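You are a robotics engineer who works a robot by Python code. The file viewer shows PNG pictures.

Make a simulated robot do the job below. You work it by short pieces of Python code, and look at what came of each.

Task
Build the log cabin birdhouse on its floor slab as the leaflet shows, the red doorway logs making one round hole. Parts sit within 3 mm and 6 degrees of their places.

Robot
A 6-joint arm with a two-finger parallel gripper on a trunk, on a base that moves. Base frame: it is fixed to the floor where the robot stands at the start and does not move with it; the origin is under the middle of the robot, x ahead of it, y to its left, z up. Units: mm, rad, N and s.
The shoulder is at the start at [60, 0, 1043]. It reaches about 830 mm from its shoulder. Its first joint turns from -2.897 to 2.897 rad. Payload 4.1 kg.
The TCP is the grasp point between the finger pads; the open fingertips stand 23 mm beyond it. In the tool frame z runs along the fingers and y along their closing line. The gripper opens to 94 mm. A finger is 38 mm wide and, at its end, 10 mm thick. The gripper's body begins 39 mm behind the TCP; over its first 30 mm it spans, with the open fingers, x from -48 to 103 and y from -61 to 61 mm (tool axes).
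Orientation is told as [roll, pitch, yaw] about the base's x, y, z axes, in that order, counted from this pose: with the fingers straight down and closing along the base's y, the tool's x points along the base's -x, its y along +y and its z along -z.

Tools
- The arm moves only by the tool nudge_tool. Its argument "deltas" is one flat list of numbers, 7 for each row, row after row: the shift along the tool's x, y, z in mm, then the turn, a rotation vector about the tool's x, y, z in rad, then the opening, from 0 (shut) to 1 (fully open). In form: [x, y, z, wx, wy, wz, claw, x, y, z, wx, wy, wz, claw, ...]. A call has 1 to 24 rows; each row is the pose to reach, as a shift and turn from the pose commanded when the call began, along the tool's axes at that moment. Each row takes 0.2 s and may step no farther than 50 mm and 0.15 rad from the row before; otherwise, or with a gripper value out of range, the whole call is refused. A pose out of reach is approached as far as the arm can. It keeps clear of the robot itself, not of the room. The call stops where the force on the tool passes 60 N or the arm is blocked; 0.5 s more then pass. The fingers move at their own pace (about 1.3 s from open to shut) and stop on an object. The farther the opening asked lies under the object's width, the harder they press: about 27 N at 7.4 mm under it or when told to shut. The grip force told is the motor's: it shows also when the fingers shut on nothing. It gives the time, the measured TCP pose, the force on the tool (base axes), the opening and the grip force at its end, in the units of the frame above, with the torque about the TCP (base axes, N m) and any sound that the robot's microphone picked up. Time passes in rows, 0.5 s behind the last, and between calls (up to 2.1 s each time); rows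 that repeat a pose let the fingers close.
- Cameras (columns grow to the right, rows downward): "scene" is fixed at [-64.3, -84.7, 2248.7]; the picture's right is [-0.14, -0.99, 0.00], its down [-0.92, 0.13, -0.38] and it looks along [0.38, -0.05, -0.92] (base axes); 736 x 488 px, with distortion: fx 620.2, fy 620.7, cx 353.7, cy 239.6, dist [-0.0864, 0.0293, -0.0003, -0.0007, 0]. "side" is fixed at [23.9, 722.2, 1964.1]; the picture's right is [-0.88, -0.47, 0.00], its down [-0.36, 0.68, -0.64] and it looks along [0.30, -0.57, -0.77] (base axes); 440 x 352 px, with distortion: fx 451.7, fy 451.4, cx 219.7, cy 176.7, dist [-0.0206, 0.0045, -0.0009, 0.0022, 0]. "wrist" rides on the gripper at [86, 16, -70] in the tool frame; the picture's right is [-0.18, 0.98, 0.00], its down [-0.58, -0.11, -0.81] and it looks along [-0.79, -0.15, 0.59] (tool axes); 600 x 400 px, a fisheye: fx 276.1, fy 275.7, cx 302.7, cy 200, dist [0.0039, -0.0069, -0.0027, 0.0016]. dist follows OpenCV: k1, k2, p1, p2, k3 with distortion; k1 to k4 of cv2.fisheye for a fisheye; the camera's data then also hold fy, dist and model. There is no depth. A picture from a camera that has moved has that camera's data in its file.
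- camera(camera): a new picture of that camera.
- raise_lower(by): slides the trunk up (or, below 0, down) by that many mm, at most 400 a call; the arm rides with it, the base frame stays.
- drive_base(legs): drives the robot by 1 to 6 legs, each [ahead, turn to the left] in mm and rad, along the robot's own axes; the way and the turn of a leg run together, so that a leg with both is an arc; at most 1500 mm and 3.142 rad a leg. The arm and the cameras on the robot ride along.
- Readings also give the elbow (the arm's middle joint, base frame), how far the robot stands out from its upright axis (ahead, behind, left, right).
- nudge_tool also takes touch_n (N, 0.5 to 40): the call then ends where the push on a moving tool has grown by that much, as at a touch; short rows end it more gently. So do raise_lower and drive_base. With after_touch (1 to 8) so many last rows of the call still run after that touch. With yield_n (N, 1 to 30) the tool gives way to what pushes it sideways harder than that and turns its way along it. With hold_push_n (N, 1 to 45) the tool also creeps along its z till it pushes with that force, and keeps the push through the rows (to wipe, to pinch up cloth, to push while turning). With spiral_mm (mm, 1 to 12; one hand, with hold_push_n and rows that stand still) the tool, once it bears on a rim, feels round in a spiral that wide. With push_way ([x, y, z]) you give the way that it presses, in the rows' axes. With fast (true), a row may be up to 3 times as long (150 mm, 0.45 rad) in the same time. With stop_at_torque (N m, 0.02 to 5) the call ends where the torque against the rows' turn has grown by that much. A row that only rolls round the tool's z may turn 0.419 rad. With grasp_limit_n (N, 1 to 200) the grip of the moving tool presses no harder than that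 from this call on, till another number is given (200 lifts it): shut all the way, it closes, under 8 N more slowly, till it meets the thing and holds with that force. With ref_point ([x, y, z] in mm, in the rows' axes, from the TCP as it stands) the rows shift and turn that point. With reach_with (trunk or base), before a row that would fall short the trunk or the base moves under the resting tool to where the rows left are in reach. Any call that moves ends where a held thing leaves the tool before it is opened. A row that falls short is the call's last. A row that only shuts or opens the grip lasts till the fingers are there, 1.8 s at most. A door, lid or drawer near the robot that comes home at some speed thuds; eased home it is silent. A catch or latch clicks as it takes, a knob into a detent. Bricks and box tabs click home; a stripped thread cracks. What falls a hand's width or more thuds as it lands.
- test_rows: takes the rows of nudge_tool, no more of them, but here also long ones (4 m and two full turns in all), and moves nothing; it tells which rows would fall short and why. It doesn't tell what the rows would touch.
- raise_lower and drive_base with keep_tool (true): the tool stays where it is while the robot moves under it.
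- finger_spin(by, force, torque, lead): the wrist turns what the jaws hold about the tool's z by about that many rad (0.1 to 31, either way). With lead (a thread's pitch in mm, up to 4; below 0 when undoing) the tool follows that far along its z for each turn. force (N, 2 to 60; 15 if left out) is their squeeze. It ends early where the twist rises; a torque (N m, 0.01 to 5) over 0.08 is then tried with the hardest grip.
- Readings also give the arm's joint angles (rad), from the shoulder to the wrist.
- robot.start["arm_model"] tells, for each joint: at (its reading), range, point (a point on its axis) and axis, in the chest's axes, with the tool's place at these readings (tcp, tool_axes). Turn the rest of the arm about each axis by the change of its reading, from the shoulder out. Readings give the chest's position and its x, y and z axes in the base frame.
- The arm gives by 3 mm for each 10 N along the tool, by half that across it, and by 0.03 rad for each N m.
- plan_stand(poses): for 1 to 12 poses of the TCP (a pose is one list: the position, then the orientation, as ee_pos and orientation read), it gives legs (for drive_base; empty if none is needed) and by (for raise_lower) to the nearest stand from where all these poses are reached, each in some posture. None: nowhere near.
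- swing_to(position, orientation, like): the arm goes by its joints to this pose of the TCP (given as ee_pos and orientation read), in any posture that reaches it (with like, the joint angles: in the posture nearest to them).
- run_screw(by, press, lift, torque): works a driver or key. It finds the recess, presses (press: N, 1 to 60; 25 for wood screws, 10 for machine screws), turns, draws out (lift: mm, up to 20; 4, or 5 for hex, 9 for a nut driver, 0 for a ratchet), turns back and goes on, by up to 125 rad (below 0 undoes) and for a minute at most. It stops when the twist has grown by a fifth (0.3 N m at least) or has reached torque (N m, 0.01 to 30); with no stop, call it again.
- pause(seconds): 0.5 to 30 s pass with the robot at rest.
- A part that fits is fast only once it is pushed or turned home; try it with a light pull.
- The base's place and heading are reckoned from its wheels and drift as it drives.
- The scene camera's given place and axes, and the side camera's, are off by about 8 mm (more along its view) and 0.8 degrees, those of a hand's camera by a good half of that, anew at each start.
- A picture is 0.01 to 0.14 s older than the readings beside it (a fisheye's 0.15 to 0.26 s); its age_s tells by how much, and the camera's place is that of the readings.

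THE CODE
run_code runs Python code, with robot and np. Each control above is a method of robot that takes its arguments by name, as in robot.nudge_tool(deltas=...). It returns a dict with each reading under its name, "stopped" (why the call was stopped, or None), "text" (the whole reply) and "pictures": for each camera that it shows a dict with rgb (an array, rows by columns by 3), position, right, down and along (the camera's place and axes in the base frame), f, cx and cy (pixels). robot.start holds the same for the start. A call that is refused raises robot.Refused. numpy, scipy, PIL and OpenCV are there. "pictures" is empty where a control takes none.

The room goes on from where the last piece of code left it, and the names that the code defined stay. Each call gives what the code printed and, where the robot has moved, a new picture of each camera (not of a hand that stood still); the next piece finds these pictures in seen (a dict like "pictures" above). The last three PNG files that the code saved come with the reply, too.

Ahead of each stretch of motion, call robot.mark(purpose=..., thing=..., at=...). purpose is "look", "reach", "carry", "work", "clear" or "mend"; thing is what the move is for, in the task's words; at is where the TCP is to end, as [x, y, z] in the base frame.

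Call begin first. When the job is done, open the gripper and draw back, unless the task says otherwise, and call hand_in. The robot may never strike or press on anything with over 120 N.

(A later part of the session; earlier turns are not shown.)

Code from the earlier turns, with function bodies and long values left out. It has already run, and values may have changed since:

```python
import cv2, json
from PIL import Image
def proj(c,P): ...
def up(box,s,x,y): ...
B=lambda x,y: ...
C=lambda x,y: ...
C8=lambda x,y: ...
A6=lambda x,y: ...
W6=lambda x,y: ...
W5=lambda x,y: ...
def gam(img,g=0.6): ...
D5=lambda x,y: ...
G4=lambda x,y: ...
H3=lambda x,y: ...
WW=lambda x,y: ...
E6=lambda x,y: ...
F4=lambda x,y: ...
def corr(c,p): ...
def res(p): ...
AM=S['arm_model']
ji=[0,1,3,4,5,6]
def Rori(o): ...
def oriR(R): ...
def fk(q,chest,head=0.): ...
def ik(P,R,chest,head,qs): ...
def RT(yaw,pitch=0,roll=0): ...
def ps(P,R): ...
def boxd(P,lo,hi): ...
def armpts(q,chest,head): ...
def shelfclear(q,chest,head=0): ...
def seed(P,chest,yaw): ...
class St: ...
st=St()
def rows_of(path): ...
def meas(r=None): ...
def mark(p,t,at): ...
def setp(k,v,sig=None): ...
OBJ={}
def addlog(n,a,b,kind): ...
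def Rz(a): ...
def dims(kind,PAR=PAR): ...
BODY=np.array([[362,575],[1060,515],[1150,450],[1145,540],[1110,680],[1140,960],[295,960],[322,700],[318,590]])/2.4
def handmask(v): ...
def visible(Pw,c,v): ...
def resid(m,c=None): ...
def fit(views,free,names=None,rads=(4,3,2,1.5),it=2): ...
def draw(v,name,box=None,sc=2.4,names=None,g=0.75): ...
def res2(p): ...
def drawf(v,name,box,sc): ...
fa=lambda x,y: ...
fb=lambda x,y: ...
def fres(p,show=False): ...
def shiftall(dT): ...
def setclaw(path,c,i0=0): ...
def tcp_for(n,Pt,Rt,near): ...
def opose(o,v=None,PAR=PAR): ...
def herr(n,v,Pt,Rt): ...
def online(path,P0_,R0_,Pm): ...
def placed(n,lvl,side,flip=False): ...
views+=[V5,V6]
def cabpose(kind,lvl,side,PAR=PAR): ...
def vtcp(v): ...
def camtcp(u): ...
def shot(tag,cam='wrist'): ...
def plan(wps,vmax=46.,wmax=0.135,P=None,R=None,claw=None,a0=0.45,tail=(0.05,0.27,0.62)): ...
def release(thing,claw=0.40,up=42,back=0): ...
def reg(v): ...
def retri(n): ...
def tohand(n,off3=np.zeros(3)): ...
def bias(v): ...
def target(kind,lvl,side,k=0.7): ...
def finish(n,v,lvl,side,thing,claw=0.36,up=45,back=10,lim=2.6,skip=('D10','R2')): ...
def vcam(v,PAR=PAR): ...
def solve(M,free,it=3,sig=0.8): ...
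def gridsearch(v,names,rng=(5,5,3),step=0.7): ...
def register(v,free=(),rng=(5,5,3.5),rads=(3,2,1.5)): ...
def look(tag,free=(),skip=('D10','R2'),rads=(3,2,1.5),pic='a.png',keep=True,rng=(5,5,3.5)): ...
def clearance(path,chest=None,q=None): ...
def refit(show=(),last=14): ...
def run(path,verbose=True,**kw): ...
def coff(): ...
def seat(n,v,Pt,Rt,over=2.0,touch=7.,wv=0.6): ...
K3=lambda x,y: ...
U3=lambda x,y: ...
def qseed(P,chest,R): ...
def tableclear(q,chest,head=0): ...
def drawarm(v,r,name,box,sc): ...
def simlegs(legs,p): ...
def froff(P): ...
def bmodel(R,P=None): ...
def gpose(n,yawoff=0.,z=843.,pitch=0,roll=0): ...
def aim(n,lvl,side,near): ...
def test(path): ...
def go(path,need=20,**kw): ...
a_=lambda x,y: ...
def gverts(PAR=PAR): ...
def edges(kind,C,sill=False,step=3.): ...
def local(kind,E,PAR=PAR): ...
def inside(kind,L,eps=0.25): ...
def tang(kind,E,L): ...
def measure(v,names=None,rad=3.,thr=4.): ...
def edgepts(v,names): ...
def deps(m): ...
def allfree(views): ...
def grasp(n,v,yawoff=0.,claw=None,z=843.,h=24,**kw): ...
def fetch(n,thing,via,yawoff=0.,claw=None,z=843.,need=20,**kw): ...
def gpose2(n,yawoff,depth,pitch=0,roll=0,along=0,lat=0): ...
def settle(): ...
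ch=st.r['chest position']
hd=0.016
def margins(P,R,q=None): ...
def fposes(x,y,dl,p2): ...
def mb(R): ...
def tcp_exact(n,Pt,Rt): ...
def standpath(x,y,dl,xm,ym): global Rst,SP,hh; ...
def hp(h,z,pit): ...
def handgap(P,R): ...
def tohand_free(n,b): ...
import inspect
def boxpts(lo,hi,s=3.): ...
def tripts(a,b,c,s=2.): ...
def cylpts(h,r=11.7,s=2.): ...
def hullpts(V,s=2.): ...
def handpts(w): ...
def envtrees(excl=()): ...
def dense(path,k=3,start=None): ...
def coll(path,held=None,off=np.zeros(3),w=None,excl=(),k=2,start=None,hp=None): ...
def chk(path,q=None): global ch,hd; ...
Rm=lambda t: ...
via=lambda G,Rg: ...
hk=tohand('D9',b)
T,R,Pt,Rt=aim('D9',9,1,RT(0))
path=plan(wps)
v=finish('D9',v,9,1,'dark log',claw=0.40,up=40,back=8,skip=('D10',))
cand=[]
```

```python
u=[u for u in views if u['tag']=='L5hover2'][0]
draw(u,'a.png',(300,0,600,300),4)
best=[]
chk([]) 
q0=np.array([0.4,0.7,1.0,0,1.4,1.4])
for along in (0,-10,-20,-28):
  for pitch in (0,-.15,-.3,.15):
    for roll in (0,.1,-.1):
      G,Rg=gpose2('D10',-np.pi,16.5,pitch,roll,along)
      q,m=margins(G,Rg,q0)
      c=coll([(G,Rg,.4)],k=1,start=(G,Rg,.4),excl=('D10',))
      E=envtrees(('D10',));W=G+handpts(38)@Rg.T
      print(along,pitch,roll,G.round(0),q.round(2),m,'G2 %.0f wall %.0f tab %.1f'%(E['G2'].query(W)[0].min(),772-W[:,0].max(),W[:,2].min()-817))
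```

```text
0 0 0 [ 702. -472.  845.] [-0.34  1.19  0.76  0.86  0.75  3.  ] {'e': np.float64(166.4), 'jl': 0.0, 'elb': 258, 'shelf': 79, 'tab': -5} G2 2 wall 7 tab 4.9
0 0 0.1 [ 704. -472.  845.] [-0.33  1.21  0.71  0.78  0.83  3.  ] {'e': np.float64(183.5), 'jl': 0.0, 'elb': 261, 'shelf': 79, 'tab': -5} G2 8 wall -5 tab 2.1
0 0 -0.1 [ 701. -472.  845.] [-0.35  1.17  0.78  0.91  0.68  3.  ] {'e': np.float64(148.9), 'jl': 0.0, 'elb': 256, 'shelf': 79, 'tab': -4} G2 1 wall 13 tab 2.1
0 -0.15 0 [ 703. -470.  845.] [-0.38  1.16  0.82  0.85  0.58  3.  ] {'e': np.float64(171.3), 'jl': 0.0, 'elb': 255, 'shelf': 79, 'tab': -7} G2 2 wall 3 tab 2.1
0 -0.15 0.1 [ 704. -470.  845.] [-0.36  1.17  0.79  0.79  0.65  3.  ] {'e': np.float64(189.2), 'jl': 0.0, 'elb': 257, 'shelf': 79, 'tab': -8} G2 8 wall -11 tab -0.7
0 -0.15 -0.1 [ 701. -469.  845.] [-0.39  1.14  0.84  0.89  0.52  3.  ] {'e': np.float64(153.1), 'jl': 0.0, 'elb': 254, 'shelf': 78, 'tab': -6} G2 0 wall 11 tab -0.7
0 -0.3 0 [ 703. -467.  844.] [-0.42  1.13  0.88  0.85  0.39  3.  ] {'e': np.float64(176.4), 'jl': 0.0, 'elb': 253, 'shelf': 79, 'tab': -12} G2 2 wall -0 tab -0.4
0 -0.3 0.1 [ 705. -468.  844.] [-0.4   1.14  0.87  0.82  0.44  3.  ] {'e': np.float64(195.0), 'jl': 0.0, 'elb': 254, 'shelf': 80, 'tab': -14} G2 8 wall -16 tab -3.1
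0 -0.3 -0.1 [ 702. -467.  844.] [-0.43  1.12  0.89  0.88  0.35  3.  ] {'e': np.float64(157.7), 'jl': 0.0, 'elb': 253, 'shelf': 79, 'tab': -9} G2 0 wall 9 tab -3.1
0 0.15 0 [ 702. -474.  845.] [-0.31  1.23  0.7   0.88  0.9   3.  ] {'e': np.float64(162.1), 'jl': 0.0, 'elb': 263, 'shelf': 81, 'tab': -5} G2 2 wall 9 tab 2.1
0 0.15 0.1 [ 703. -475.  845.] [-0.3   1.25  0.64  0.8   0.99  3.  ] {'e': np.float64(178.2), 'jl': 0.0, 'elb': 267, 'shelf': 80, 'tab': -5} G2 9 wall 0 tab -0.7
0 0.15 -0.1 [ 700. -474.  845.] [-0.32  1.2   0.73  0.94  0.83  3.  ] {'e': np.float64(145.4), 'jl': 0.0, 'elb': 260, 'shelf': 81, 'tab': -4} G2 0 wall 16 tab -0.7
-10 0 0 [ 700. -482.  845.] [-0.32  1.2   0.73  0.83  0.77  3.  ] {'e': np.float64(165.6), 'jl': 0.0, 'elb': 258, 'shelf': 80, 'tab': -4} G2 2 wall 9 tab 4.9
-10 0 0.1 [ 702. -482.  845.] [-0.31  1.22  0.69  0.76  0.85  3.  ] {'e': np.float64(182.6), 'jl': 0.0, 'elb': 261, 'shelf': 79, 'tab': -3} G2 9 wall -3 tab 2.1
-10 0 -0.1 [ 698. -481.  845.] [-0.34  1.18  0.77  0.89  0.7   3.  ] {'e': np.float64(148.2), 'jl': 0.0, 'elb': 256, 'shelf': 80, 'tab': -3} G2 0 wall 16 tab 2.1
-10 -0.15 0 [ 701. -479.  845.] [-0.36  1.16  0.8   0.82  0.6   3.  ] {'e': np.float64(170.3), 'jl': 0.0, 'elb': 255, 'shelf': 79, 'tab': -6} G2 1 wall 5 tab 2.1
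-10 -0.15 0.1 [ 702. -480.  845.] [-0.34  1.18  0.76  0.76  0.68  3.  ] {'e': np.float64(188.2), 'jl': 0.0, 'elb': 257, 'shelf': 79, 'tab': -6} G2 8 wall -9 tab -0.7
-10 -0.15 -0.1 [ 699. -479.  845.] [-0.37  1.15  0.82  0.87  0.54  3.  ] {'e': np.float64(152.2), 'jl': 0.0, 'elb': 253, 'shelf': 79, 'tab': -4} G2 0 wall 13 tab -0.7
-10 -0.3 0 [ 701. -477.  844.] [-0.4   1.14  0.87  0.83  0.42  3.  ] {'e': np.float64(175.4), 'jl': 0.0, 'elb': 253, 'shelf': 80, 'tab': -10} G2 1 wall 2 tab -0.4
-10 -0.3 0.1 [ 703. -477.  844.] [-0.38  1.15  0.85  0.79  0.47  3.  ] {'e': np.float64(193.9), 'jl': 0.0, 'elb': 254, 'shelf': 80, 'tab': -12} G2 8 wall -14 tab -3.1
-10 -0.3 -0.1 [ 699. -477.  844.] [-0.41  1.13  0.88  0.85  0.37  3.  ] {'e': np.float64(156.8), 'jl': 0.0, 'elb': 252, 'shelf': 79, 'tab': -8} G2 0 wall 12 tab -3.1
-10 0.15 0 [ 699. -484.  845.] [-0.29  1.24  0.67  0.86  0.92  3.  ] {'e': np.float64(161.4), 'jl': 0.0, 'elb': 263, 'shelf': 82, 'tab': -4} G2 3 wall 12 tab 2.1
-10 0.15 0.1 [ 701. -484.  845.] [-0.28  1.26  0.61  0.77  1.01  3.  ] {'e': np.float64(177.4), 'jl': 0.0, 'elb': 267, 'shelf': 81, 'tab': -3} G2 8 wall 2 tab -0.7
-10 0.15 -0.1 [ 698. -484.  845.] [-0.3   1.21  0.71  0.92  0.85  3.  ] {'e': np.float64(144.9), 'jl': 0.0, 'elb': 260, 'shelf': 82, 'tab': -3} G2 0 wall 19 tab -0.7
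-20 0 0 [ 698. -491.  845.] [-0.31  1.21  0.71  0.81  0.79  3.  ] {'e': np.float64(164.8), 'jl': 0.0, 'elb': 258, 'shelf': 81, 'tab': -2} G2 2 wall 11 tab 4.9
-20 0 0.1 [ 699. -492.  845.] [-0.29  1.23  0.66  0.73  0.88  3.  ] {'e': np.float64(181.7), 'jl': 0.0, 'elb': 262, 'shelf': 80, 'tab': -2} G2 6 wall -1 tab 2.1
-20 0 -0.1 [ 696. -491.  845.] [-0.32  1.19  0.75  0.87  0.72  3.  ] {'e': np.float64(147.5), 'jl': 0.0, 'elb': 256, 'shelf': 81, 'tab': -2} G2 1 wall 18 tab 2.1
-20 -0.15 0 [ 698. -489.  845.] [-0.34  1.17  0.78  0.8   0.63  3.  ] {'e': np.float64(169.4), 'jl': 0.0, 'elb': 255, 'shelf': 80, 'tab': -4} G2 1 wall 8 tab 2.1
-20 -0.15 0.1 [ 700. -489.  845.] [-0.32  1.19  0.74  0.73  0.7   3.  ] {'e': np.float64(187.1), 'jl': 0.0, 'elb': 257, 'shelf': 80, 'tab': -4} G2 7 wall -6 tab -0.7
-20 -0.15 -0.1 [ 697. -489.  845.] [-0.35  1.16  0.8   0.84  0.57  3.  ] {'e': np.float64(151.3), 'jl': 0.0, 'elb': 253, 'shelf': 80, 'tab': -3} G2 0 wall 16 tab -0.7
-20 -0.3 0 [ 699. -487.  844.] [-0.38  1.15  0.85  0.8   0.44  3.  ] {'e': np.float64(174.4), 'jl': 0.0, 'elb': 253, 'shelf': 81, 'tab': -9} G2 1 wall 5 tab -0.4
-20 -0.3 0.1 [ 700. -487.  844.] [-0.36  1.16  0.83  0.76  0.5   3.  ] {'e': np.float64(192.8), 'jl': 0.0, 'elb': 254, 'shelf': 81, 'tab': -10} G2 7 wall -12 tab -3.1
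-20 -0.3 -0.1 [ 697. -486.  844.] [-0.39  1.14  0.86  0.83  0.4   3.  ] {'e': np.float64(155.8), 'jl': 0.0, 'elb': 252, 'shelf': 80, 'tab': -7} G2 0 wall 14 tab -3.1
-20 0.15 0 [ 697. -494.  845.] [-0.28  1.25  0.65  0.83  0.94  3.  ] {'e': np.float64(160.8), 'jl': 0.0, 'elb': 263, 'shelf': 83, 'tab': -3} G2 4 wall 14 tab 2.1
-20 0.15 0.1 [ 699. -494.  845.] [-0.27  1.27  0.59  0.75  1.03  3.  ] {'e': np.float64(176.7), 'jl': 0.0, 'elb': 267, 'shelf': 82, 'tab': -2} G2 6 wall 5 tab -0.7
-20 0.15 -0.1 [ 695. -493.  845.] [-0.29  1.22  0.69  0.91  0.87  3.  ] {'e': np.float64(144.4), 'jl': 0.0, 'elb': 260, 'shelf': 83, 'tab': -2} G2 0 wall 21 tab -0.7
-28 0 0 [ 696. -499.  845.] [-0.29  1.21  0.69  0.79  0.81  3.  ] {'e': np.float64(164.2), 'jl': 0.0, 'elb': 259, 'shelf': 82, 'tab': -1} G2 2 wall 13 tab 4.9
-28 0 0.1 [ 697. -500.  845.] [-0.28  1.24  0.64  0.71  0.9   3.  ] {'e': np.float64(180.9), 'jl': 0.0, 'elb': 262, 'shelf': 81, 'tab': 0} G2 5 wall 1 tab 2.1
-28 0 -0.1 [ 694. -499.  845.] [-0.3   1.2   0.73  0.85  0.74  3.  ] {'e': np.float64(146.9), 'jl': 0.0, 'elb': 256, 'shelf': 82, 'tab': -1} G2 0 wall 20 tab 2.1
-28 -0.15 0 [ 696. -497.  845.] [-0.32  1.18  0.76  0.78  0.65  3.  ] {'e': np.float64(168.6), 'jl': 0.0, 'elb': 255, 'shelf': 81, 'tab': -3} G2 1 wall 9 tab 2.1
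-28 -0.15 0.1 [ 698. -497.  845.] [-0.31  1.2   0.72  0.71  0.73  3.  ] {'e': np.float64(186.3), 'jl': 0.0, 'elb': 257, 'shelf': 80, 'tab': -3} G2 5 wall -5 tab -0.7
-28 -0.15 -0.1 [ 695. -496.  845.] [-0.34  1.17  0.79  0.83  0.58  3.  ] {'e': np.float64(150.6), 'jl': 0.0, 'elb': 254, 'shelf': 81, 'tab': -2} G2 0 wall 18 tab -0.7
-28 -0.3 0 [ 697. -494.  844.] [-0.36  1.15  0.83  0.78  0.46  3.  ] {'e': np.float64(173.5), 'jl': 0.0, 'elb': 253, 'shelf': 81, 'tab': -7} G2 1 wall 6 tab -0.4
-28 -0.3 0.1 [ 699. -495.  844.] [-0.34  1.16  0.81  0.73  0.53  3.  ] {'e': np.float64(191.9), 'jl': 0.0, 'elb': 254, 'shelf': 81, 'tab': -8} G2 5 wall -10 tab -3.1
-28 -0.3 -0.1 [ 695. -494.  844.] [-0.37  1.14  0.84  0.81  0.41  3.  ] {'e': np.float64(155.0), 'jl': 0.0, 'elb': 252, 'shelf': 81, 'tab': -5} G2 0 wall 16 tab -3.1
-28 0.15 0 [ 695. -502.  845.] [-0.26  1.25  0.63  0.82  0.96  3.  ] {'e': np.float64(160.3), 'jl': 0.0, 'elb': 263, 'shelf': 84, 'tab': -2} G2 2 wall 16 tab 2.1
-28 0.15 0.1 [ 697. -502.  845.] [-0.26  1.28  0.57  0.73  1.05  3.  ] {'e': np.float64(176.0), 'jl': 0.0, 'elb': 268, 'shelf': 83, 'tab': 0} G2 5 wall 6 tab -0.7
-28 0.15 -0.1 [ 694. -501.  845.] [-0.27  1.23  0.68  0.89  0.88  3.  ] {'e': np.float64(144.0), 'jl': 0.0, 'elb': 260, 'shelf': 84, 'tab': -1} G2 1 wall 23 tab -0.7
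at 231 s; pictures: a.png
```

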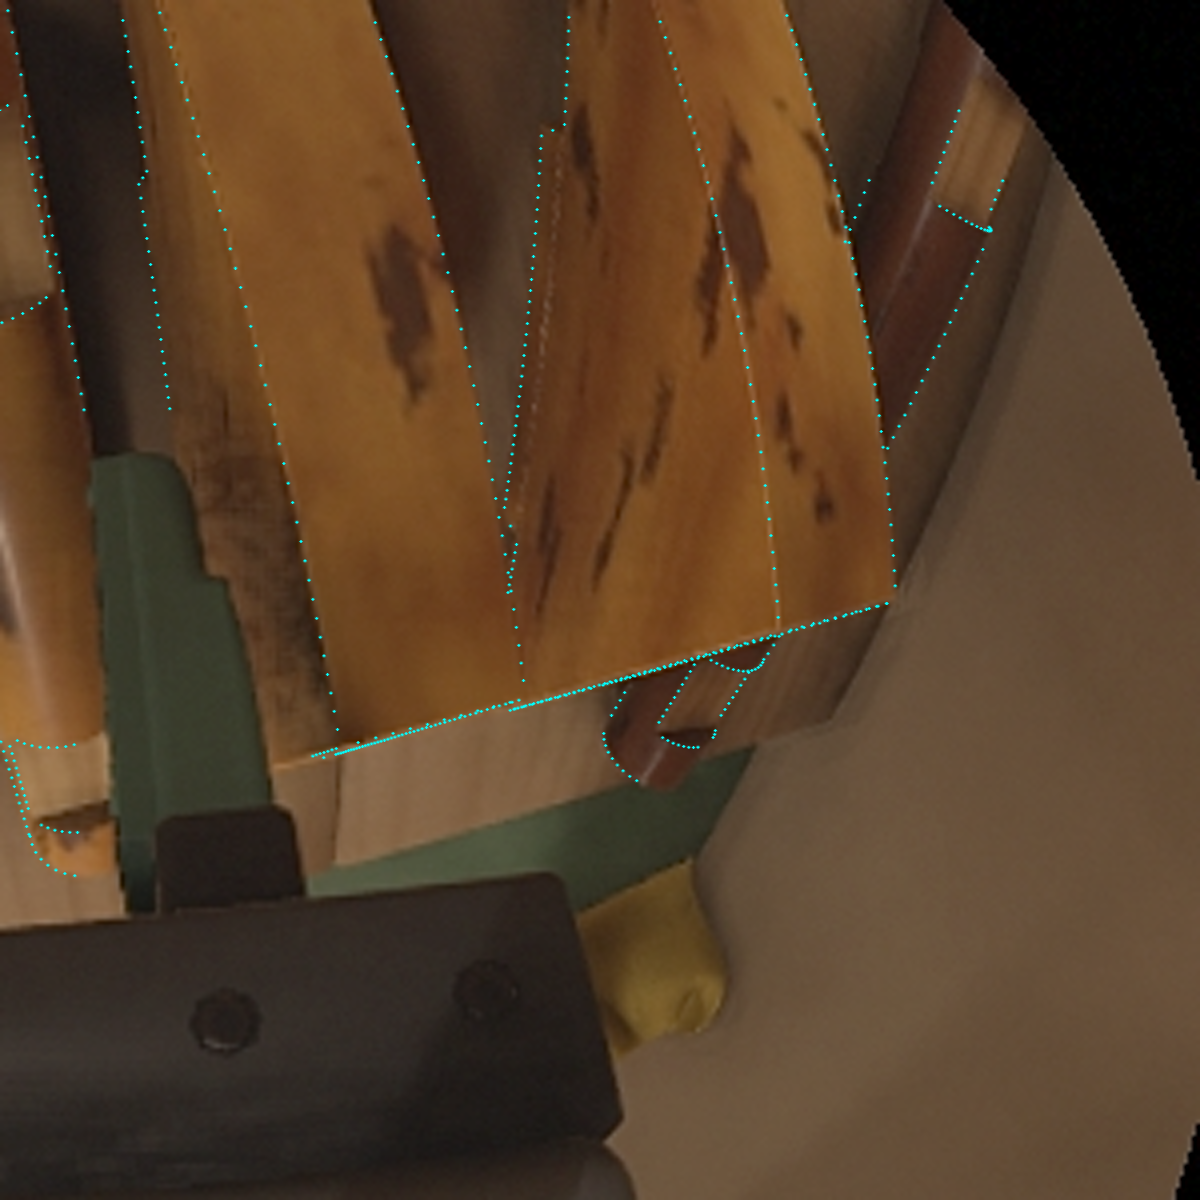

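```python
print(robot.start['arm_model'])
import builtins,types
used=set()
for n_,f_ in list(globals().items()):
    if isinstance(f_,types.FunctionType) and f_.__globals__ is globals():
        stack=[f_.__code__]
        while stack:
            c_=stack.pop();used|={(x) for x in c_.co_names if x in globals() and not callable(globals()[x]) and not isinstance(globals()[x],types.ModuleType)}
            stack+=[k for k in c_.co_consts if isinstance(k,types.CodeType)]
print(sorted(used))
```

```text
{'at': [1.34914, 0.0171, 0.0, 1.88286, 0.0, 1.2418, -1.34914], 'range': [[-2.86234, 2.86234], [-1.46608, 2.05949], [0.0, 0.0], [0.03491, 2.56563], [-2.86234, 2.86234], [-2.00713, 2.00713], [-3.00197, 3.00197]], 'point': [[60.0, 0.0, -160.8], [60.0, 0.0, 0.1], [60.4, -1.5, 93.7], [69.2, -40.5, 311.6], [94.2, -151.5, 311.0], [141.8, -362.9, 237.0], [141.8, -362.9, 167.0]], 'axis': [[0.0, 0.0, -1.0], [0.9756, 0.2198, 0.0], [0.0, 0.0, 0.0], [0.9756, 0.2198, 0.0], [0.208, -0.9232, -0.3231], [0.9755, 0.2198, -0.0001], [-0.0001, 0.0, -1.0]], 'slides': [False, False, False, False, False, False, False], 'tcp': [141.8, -362.9, 60.0], 'tool_axes': [[-1.0, 0.0001, 0.0001], [0.0001, 1.0, 0.0], [-0.0001, 0.0, -1.0]]}
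['AM', 'BODY', 'CR', 'CT', 'ERRS', 'FRAME', 'GE', 'JA', 'JP', 'JR', 'KP', 'LOG', 'OBJ', 'P', 'PAR', 'PRI', 'Ps', 'R', 'R0', 'ROOFV', 'Rst', 'SHELF', 'SP', 'T', 'V1', 'V2', 'VIEWS', 'c_', 'cams0', 'ch', 'dR', 'dS', 'hd', 'hh', 'isn', 'ji', 'm1', 'm2', 'man', 'names', 'q0', 'r', 'robot', 'sS', 'sc_', 'sd_', 'st', 'stack', 'views', 'w0', 'x', 'yaw']
at 231 s; pictures: none, as the robot has not moved
```

```python
q0=np.array(AM['at'])[ji]
chk([]);qn=np.array(st.r['joint angles'])[ji];print(fk(qn,ch,hd)[0],meas()[0])
print(BODY if len(str(BODY))<600 else 'BODY big')
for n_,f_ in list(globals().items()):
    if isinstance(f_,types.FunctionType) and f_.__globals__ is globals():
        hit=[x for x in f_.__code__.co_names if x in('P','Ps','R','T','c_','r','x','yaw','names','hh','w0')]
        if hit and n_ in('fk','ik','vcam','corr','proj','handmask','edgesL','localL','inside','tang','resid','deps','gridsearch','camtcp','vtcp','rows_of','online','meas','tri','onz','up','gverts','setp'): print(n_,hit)
qs_=np.array([0.4,0.7,1.0,0,1.4,1.4]);E_=envtrees(('D10',))
for along in (0,-15,-28):
  for pitch in (0,.15,.3):
    for roll in (0,.05,.1):
      G,Rg=gpose2('D10',-np.pi,17,pitch,roll,along)
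      q,m=margins(G,Rg,qs_)
      W=G+handpts(38)@Rg.T
      print(along,pitch,roll,G.round(0),q.round(2),list(m.values())[:1],m['shelf'],m['tab'],'G2 %.0f wall %.0f tab %.1f'%(E_['G2'].query(W)[0].min(),772-W[:,0].max(),W[:,2].min()-817))
```

```text
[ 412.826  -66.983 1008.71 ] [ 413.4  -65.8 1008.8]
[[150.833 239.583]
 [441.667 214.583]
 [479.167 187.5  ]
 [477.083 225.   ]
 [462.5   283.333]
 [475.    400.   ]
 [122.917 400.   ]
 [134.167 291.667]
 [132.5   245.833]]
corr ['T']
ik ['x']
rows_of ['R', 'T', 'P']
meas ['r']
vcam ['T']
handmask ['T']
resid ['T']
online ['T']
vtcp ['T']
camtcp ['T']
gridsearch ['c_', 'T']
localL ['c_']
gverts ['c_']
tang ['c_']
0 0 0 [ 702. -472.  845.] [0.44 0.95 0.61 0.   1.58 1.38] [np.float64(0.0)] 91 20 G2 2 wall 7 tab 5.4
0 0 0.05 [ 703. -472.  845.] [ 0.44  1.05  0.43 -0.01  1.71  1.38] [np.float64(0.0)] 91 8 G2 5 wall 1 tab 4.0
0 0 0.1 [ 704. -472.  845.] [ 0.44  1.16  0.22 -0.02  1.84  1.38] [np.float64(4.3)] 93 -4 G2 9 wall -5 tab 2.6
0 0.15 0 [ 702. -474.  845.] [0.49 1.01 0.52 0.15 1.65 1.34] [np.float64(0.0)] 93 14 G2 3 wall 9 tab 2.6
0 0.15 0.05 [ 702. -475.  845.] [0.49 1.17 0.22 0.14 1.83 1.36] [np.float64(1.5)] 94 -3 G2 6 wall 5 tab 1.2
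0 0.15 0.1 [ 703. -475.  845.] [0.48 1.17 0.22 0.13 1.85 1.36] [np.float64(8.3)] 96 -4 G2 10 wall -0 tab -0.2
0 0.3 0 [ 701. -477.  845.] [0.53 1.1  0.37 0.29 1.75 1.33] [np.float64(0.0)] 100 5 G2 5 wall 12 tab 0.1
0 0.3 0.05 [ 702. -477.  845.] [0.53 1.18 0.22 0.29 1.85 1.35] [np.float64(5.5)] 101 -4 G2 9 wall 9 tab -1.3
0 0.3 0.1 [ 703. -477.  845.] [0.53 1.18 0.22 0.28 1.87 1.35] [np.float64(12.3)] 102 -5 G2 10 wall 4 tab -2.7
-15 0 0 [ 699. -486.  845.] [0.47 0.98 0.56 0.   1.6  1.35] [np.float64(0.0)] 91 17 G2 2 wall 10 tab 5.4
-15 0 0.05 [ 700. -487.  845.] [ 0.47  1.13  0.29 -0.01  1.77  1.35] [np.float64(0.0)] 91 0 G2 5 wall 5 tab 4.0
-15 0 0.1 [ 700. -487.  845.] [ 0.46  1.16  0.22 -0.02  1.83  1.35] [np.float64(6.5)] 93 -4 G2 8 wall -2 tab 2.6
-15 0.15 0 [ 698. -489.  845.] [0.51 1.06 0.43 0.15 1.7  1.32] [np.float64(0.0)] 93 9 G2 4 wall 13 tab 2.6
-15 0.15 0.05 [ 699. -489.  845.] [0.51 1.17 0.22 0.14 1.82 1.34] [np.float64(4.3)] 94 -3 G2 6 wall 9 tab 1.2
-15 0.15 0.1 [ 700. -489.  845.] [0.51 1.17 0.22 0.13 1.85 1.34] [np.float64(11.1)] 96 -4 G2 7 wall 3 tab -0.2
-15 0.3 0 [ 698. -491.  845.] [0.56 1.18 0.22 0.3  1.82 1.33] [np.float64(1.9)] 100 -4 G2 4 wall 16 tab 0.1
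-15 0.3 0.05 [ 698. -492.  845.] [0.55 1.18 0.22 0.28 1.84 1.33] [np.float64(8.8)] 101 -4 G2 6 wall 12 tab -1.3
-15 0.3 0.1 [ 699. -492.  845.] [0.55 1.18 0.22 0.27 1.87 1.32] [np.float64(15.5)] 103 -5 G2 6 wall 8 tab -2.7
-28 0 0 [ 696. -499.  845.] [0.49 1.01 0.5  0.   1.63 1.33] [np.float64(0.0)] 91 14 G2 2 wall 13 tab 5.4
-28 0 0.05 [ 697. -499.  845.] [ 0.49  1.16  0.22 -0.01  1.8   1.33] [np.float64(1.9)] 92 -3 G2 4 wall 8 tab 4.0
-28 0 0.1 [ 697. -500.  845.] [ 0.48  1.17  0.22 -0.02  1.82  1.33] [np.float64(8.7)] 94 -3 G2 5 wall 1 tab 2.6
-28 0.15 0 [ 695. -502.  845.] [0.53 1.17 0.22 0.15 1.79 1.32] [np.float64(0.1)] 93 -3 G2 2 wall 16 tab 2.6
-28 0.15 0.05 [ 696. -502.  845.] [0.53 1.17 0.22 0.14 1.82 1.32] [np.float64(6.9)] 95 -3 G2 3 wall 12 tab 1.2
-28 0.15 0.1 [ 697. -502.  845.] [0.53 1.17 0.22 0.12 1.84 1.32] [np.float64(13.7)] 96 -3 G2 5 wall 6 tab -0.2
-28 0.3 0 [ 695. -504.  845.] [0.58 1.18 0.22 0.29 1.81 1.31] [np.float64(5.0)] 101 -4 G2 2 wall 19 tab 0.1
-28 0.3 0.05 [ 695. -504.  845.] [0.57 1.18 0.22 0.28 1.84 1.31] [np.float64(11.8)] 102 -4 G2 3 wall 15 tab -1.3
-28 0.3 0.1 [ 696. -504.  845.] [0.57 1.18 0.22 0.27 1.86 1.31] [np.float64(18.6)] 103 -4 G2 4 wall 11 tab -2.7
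at 231 s; pictures: none, as the robot has not moved
```

```python
def handpts(w):
    o=[]
    for s in(-1,1):
        for x,t,z0,z1 in((19,10,1,23),(19,12.5,-22,1),(19,14.5,-39,-22)):
            y=sorted([s*w/2,s*(w/2+t)]);o.append(boxpts([-x,y[0],z0],[x,y[1],z1],2.5))
    o.append(boxpts([-25,-47,-69],[25,47,-39],2.5));o.append(boxpts([-48,-35,-69],[-25,35,-39]));o.append(boxpts([25,-10,-95],[103,34,-52]))
    o.append(cylpts(45,48,4)[:,[1,2,0]]+[0,0,-114])
    return np.concatenate(o)
ch0=list(st.r['chest position'])
poses={'D10':gpose2('D10',-np.pi,17,0,0,-25)}
poses['D10up']=(poses['D10'][0]+[0,0,45],poses['D10'][1])
for n_ in('G1','G2'):
    poses[n_]=gpose(n_,-np.pi,862);poses[n_+'up']=gpose(n_,-np.pi,912)
poses['mid']=(np.array([392,-290,972.]),RT(-1));poses['mid2']=(np.array([397,-238,1030.]),RT(-1.5))
poses['Gfront']=(np.array([351,-118,1020.]),RT(-1.59));poses['Gback']=(np.array([481,-121,1020.]),RT(-1.59))
poses['roof']=(np.array([669,-197,912.]),RT(0));poses['roofup']=(np.array([600,-150,1110.]),RT(0));poses['roofon']=(np.array([420,-120,1060.]),RT(0))
for cz in(833,858,883,913):
    ch=[ch0[0],ch0[1],cz];print('chest',cz)
    for k_,(P_,R_) in poses.items():
        q,m=margins(P_,R_);print('  ',k_,q.round(2),m['e'],'elb',m['elb'],'shelf',m['shelf'],'tab',m['tab'])
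ch=ch0
```

```text
chest 833
   D10 [0.48 1.   0.52 0.   1.62 1.34] 0.0 elb 359 shelf 91 tab 14
   D10up [0.48 1.09 0.22 0.   1.81 1.34] 5.8 elb 369 shelf 48 tab 4
   G1 [0.5  0.44 1.42 0.   1.28 1.09] 0.0 elb 253 shelf 30 tab 60
   G1up [0.5  0.42 1.3  0.   1.42 1.09] 0.0 elb 248 shelf 4 tab 61
   G2 [0.45 0.64 1.11 0.   1.39 1.14] 0.0 elb 302 shelf 38 tab 48
   G2up [0.45 0.64 0.96 0.   1.54 1.14] 0.0 elb 302 shelf 19 tab 48
   mid [ 0.31 -0.38  2.02  0.    1.5   0.7 ] 0.0 elb 29 shelf 29 tab 70
   mid2 [ 0.1  -0.37  1.84  0.    1.67  1.41] 0.0 elb 27 shelf 34 tab 70
   Gfront [-0.43 -0.46  1.94  0.    1.67  2.03] 0.0 elb 12 shelf 152 tab 70
   Gback [-0.26 -0.08  1.61  0.    1.61  1.86] 0.0 elb 119 shelf 102 tab 70
   roof [-0.02  0.51  1.17  0.    1.47  0.03] 0.0 elb 291 shelf 43 tab 54
   roofup [-0.13  0.44  0.67  0.    2.01  0.14] 7.0 elb 271 shelf 62 tab 58
   roofon [-0.32 -0.23  1.64  0.    1.74  0.33] 0.0 elb 72 shelf 119 tab 70
chest 858
   D10 [0.48 0.98 0.64 0.   1.52 1.34] 0.0 elb 356 shelf 79 tab 39
   D10up [0.48 1.07 0.33 0.   1.74 1.34] 0.0 elb 367 shelf 46 tab 29
   G1 [0.5  0.46 1.47 0.   1.21 1.09] 0.0 elb 257 shelf 19 tab 69
   G1up [0.5  0.42 1.37 0.   1.35 1.09] 0.0 elb 250 shelf -6 tab 73
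   G2 [0.45 0.65 1.17 0.   1.33 1.14] 0.0 elb 304 shelf 23 tab 64
   G2up [0.45 0.63 1.04 0.   1.47 1.14] 0.0 elb 301 shelf 3 tab 65
   mid [ 0.31 -0.38  2.09  0.    1.43  0.7 ] 0.0 elb 29 shelf 29 tab 75
   mid2 [ 0.1  -0.39  1.93  0.    1.6   1.41] 0.0 elb 23 shelf 34 tab 75
   Gfront [-0.43 -0.47  2.02  0.    1.6   2.03] 0.0 elb 8 shelf 152 tab 75
   Gback [-0.26 -0.09  1.69  0.    1.54  1.86] 0.0 elb 116 shelf 102 tab 75
   roof [-0.02  0.51  1.24  0.    1.39  0.03] 0.0 elb 292 shelf 36 tab 68
   roofup [-0.13  0.41  0.79  0.    1.95  0.14] 0.0 elb 263 shelf 63 tab 72
   roofon [-0.32 -0.25  1.73  0.    1.66  0.33] 0.0 elb 67 shelf 119 tab 75
chest 883
   D10 [0.48 0.98 0.72 0.   1.45 1.34] 0.0 elb 356 shelf 58 tab 53
   D10up [0.48 1.   0.55 0.   1.6  1.34] 0.0 elb 358 shelf 46 tab 59
   G1 [0.5  0.48 1.51 0.   1.15 1.09] 0.0 elb 262 shelf 7 tab 70
   G1up [0.5  0.44 1.42 0.   1.28 1.09] 0.0 elb 253 shelf -17 tab 84
   G2 [0.45 0.66 1.22 0.   1.26 1.14] 0.0 elb 307 shelf 8 tab 69
   G2up [0.45 0.64 1.11 0.   1.39 1.14] 0.0 elb 302 shelf -11 tab 81
   mid [ 0.31 -0.37  2.16  0.    1.35  0.7 ] 0.0 elb 31 shelf 29 tab 84
   mid2 [ 0.1  -0.4   2.01  0.    1.53  1.41] 0.0 elb 21 shelf 34 tab 84
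   Gfront [-0.43 -0.48  2.1   0.    1.52  2.03] 0.0 elb 6 shelf 152 tab 84
   Gback [-0.26 -0.09  1.77  0.    1.46  1.86] 0.0 elb 115 shelf 102 tab 84
   roof [-0.02  0.52  1.29  0.    1.33  0.03] 0.0 elb 294 shelf 31 tab 82
   roofup [-0.13  0.35  0.95  0.    1.84  0.14] 0.0 elb 248 shelf 65 tab 84
   roofon [-0.32 -0.27  1.82  0.    1.59  0.33] 0.0 elb 63 shelf 119 tab 84
chest 913
   D10 [0.48 0.99 0.79 0.   1.37 1.34] 0.0 elb 357 shelf 35 tab 53
   D10up [0.48 0.98 0.67 0.   1.49 1.34] 0.0 elb 356 shelf 26 tab 87
   G1 [0.5  0.51 1.55 0.   1.08 1.09] 0.0 elb 270 shelf -5 tab 69
   G1up [0.5  0.46 1.48 0.   1.2  1.09] 0.0 elb 258 shelf -29 tab 100
   G2 [0.45 0.69 1.26 0.   1.19 1.14] 0.0 elb 312 shelf -8 tab 69
   G2up [0.45 0.65 1.18 0.   1.31 1.14] 0.0 elb 304 shelf -28 tab 100
   mid [ 0.31 -0.36  2.24  0.    1.26  0.7 ] 0.0 elb 35 shelf 29 tab 100
   mid2 [ 0.1  -0.4   2.1   0.    1.44  1.41] 0.0 elb 20 shelf 34 tab 100
   Gfront [-0.43 -0.48  2.19  0.    1.44  2.03] 0.0 elb 5 shelf 152 tab 100
   Gback [-0.26 -0.08  1.85  0.    1.37  1.86] 0.0 elb 117 shelf 102 tab 100
   roof [-0.02  0.54  1.35  0.    1.25  0.03] 0.0 elb 299 shelf 29 tab 100
   roofup [-0.13  0.31  1.1   0.    1.73  0.14] 0.0 elb 237 shelf 70 tab 100
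   roofon [-0.32 -0.27  1.91  0.    1.5   0.33] 0.0 elb 61 shelf 119 tab 100
at 231 s; pictures: none, as the robot has not moved
```

```python
def chk(path,q=None,v=False):
    global ch,hd
    ch=st.r['chest position'];hd=np.arctan2(st.r['chest axes'][0][1],st.r['chest axes'][0][0])
    q=np.array(st.r['joint angles'])[ji] if q is None else q;o=[]
    for P,R,c in path:
        q,m=margins(P,R,q);o.append([*np.round(P),m['e'],m['jl']*100,m['elb'],m['shelf'],m['tab']])
        if v: print(np.round(P).astype(int),q.round(2),m)
    if o:
        for nm,row in zip('x y z e jl elb shelf tab'.split(),np.array(o).T): print('%6s'%nm,' '.join('%5d'%x for x in row))
    return q
for al in(-15,-20,-25,-30):
    G,Rg=gpose2('D10',-np.pi,16.5,0,0,al);W=G+handpts(40)@Rg.T
    print(al,G.round(1),'G2 %.1f wall %.0f tab %.1f'%(E_['G2'].query(W)[0].min(),772-W[:,0].max(),W[:,2].min()-817))
G,Rg=gpose2('D10',-np.pi,16.5,0,0,-26);b=bmodel(Rg,G);print(b);G=G-b
H=G+[0,0,24]
wps=[([400,-190,1005],RT(-.5),.42),([398,-280,968],RT(-1.0),None),([470,-338,890],RT(-1.45),None),([620,-350,878],RT(-1.7),None),([697,-398,880],Rg,None),([706,-455,876],Rg,None),(H,Rg,None)]
path=plan(wps);print(len(path),test(path));qH=chk(path);print(coll(path,off=b))
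```

```text
-15 [ 698.8 -486.5  844.9] G2 1.0 wall 16 tab 4.9
-20 [ 697.6 -491.4  844.9] G2 2.3 wall 17 tab 4.9
-25 [ 696.5 -496.2  844.9] G2 2.6 wall 18 tab 4.9
-30 [ 695.3 -501.1  844.9] G2 2.1 wall 19 tab 4.9
[ 0.867  2.072 -0.8  ]
21 every row is in reach
     x   411   407   403   400   399   399   398   398   408   432   461   501   547   592   637   678   701   706   701   696   695
     y   -85  -119  -153  -184  -212  -237  -260  -281  -302  -322  -336  -342  -344  -347  -354  -376  -413  -458  -486  -497  -499
     z  1008  1008  1007  1005  1002   993   981   967   944   915   893   885   881   878   878   879   879   876   872   870   870
     e     0     0     0     0     0     0     0     0     0     0     0     0     0     0     0     0     0     0     0     0     0
    jl    42    42    41    41    42    44    48    52    51    52    56    68    77    73    66    56    44    32    19    19    19
   elb    70    52    37    27    24    23    26    31    48    79   114   152   193   234   274   314   344   364   374   371   371
 shelf   152   125    95    69    49    33    25    24    24    30    40    32    23    15    17    29    56    61    65    67    67
   tab    70    70    70    70    70    70    70    70    70    70    70    70    68    64    57    46    32    16     1     1     1
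D9:22 D9:19 D9:18 D9:22 D9:31 R1:38 R1:36 R1:35 R1:35 D8:36 D8:35 D8:38 - - - - - - - L5:39 L5:25 L5:29 L5:34 L5:39 G1:38 G1:27 G1:25 G1:26 G2:21 G2:18 G2:17 G2:12 G2:2 G2:11 wall:10 wall:8 wall:11 G2:10 G2:8 G2:6 G2:6 G2:5
at 231 s; pictures: scene, wrist, side
```

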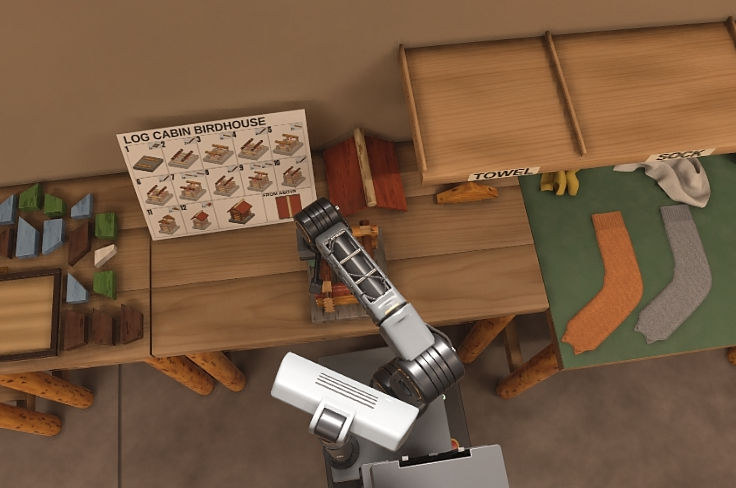

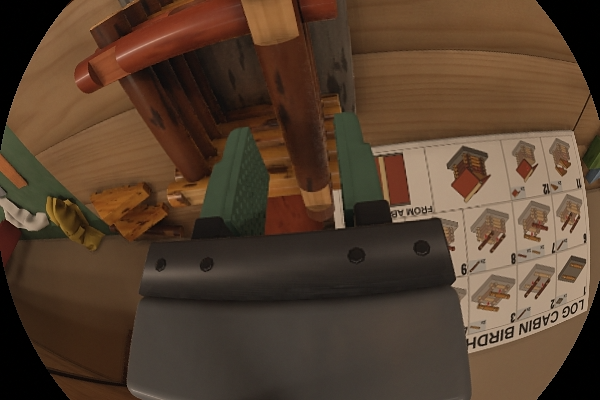

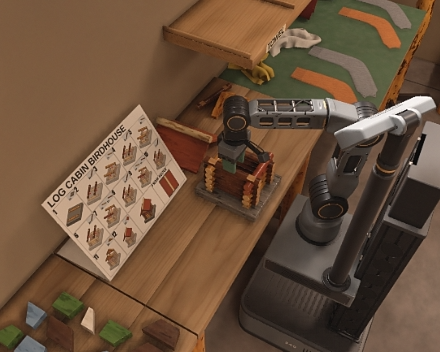

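```python
u=[u for u in views if u['tag']=='L5hover2'][0];u2=[u for u in views if u['tag']=='D9done'][0]
def lines(u,segs,name,box=None,sc=2,g=.6):
    im=gam(u['rgb'],g) if 'g' in inspect.signature(gam).parameters else gam(u['rgb'])
    box=box or (0,0,im.shape[1],im.shape[0]);im=cv2.resize(im[box[1]:box[3],box[0]:box[2]],None,fx=sc,fy=sc,interpolation=cv2.INTER_CUBIC).copy();c=vcam(u)
    for a,b_,col in segs:
        a=np.array(a,float);b_=np.array(b_,float);uv=proj(c,a+np.linspace(0,1,int(np.linalg.norm(b_-a)/4)+2)[:,None]*(b_-a))
        for p in uv:
            p=((p-box[:2]+.5)*sc-.5)*16
            if np.all(np.abs(p)<1e6): cv2.circle(im,(int(p[0]),int(p[1])),14,col,-1,cv2.LINE_AA,4)
    Image.fromarray(im).save(name)
segs=[([x,-620,817],[x,-100,817],c_) for x,c_ in((762,(255,0,0)),(772,(0,255,0)),(782,(0,255,255)),(792,(255,255,0)))]
lines(u,segs,'a.png',(380,0,600,260),4.5);lines(u2,segs,'b.png',(0,150,220,300),5)
```

```text
at 231 s; pictures: a.png, b.png
```

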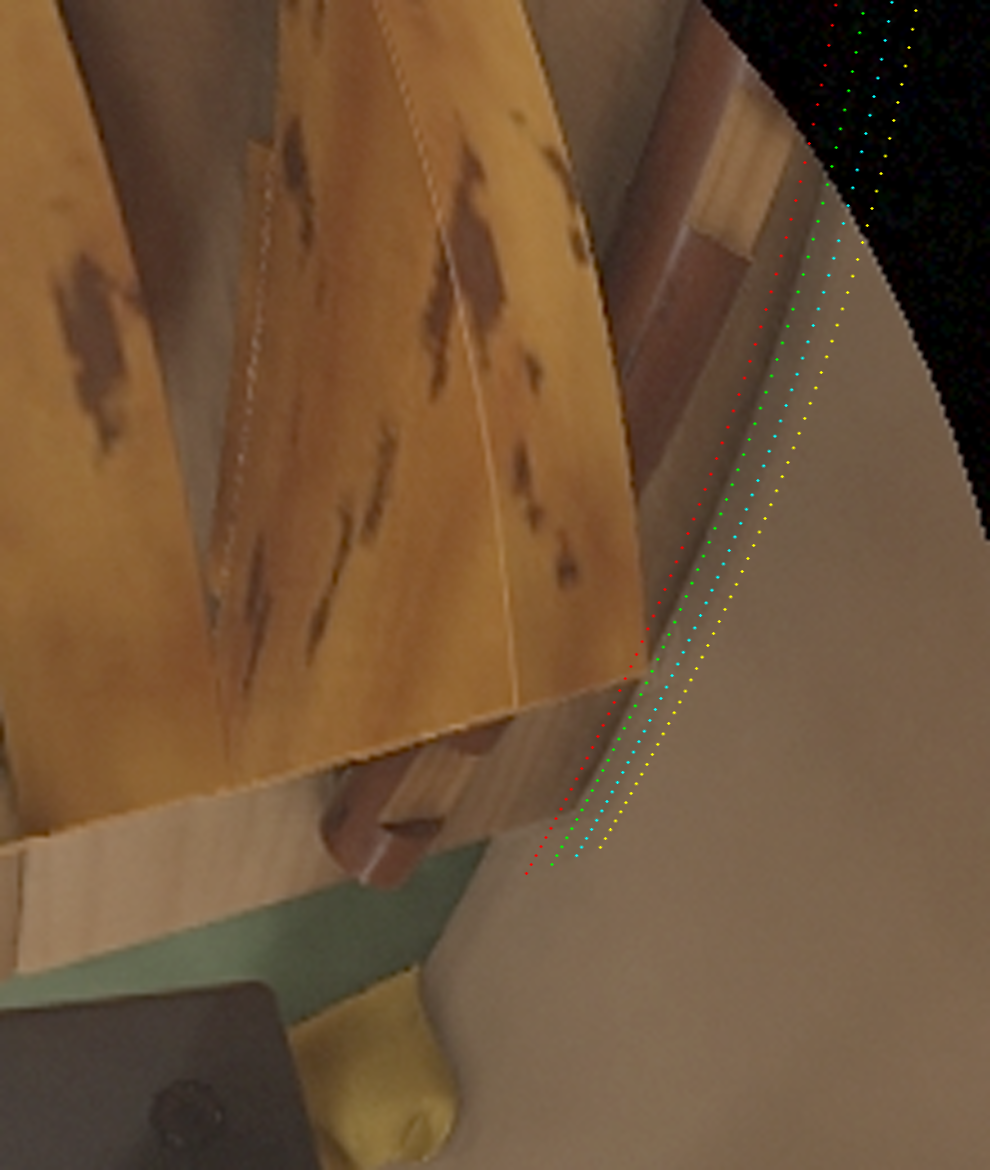

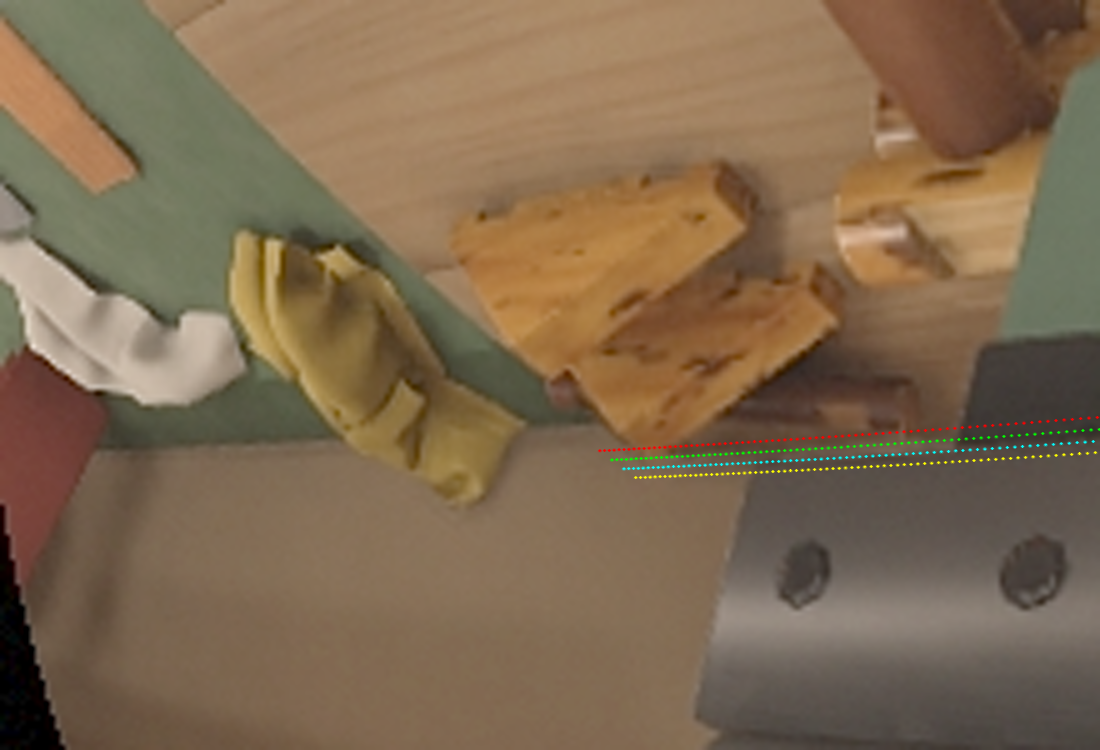

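```python
G,Rg=gpose2('D10',-np.pi,17,0,0,-26,lat=1.5);b=bmodel(Rg,G);b[2]=0;print(G,b);G=G-b
H=G+[0.8,3,17]
wps=[([400,-190,1005],RT(-.5),.35),([396,-280,966],RT(-1.0),None),([465,-336,888],RT(-1.4),None),([625,-345,869],RT(-1.55),None),([696,-385,869],RT(-1.6),None),([701,-450,868],RT(-1.74),None),(H,Rg,None)]
path=plan(wps);print(len(path),test(path));qH=chk(path);print(coll(path,off=b))
p2=plan([(G,Rg,None)],P=H,R=Rg,claw=.35,vmax=8);chk(p2,qH);print(coll(p2,off=b,start=(H,Rg,.35),excl=('D10',)))
W=G+b+handpts(33)@Rg.T;d_,i_=E_['G2'].query(W);j_=d_.argmin();print(d_[j_],handpts(33)[j_])
```

```text
[ 697.726 -497.552  845.415] [0.869 2.08  0.   ]
21 every row is in reach
     x   411   407   403   400   399   397   396   396   407   433   464   508   553   598   643   683   699   701   699   698   698
     y   -85  -118  -152  -183  -211  -236  -259  -280  -303  -324  -336  -339  -341  -343  -349  -369  -409  -454  -482  -494  -497
     z  1008  1008  1007  1005  1002   993   981   966   941   910   888   879   873   870   869   869   869   868   865   863   862
     e     0     0     0     0     0     0     0     0     0     0     0     0     0     0     0     0     0     0     0     0     0
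    jl    42    42    41    41    42    44    48    53    50    51    56    69    79    75    68    57    49    40    33    28    27
   elb    70    53    37    28    23    22    24    29    48    82   117   159   199   239   279   319   341   354   362   366   368
 shelf   152   125    95    70    50    35    27    26    26    34    43    34    25    20    20    34    55    69    72    74    74
   tab    70    70    70    70    70    70    70    70    70    70    70    70    68    63    56    44    34    24    14     7     5
D9:21 D9:20 D9:19 D9:24 D9:34 R1:40 R1:38 R1:36 R1:36 D8:37 D8:37 D8:40 - - - - - - - L5:38 L5:25 L5:29 L5:32 L5:37 G1:33 G1:25 G1:23 G1:19 G1:17 G2:17 G2:11 G2:5 D10:6 D10:6 D10:6 D10:8 D10:8 D10:9 D10:8 D10:7 D10:7 D10:7
     x   697   697   697   697   697
     y  -497  -498  -499  -500  -500
     z   859   852   848   846   845
     e     0     0     0     0     0
    jl    30    34    36    37    37
   elb   366   363   362   361   361
 shelf    77    84    89    91    91
   tab     8    10    12    12    12
G2:10 G2:10 G2:10 G2:9 G2:8 G2:8 table:7 table:6 table:6 table:5
6.248278386939391 [ 25. -47. -39.]
at 231 s; pictures: scene, wrist, side
```

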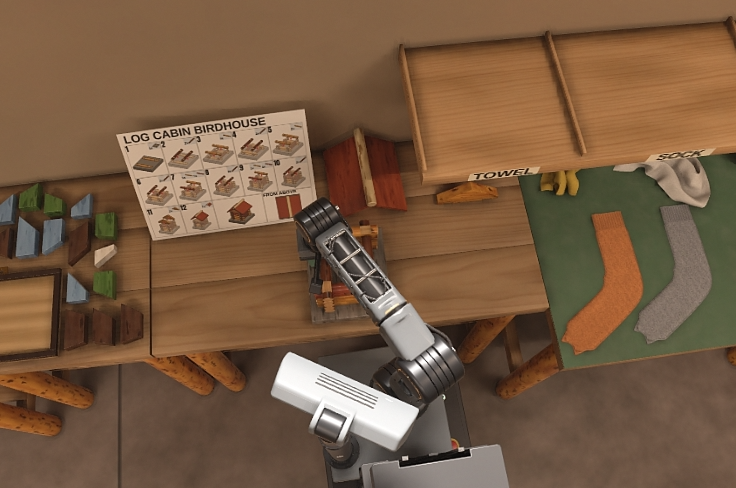

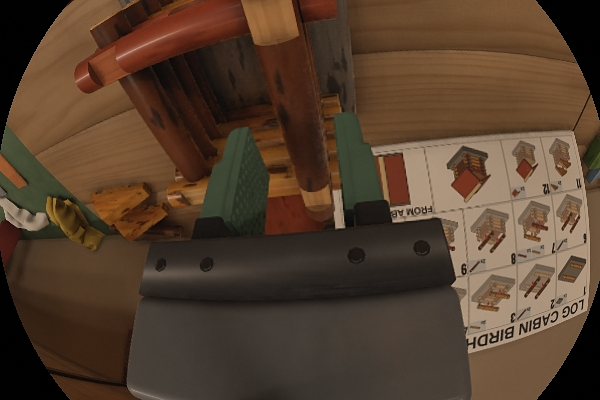

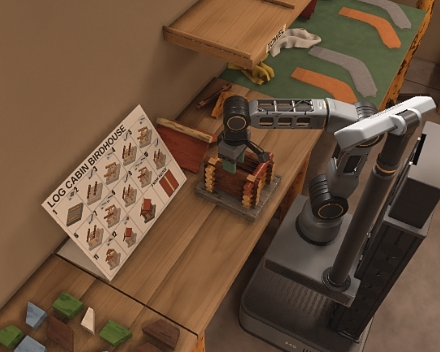

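```python
wps=[([400,-190,1005],RT(-.5),.35),([396,-280,966],RT(-1.0),None),([465,-334,888],RT(-1.4),None),([635,-335,870],RT(-1.55),None),([700,-372,873],RT(-1.6),None),([703,-445,873],RT(-1.74),None),(H,Rg,None)]
path=plan(wps,vmax=49,wmax=.145,tail=(.05,.25,.45,.6,.7,.7,.8));print(len(path));qH=chk(path);print(coll(path,off=b))
mark('reach','dark log',G)
r=go(path,need=17);settle()
v=look('D10hover',['D10'],skip=())
print(bias(v),bmodel(st.R))
```

```text
22
     x   411   407   403   400   398   397   396   398   416   446   485   531   578   625   671   699   702   703   702   700   698   698
     y   -86  -121  -156  -188  -216  -242  -265  -288  -312  -330  -334  -334  -335  -335  -345  -369  -402  -435  -463  -483  -494  -497
     z  1008  1008  1007  1005  1000   990   976   959   928   898   884   877   872   870   871   873   873   873   871   866   863   862
     e     0     0     0     0     0     0     0     0     0     0     0     0     0     0     0     0     0     0     0     0     0     0
    jl    42    42    41    41    42    45    49    52    50    52    61    76    77    71    62    52    47    42    35    31    28    27
   elb    69    51    36    27    23    22    25    33    60    98   136   179   221   262   303   333   342   351   359   364   367   368
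 shelf   151   123    92    66    46    32    26    27    28    41    39    29    21    18    25    43    54    64    65    70    73    74
   tab    70    70    70    70    70    70    70    70    70    70    70    69    66    60    50    39    33    27    19    12     7     5
D9:21 D9:20 D9:19 D9:25 D9:36 R1:39 R1:37 R1:36 R1:36 D8:37 D8:38 - - - - - - R1:40 - L5:27 L5:25 L5:29 L5:32 roof:32 roof:29 G1:28 G1:25 G1:25 G2:23 G2:20 G2:15 D10:10 D10:10 D10:10 D10:10 D10:11 D10:12 D10:13 D10:12 D10:10 D10:9 D10:7 D10:7 D10:7
n 22 t 235.7 stop None pos [ 695.8 -497.9  862.6] err [-1.9 -1.3  0.2] [-0.12 -0.03  0.04] F [-0.4, -0.6, -0.3] w 33.1 0.1 chest 833.2 []
D10hover med 0.23 n 418 score 0.56/0.27 vis-cmd [0.2 0.7 0.1] rot [ 0.06 -0.09  0.22] {'D10': [703.442, -472.456, 1.335]}
[0.231 0.741 0.117] [ 0.313  1.585 -0.621]
at 236 s; pictures: scene, wrist, side, a.png
```

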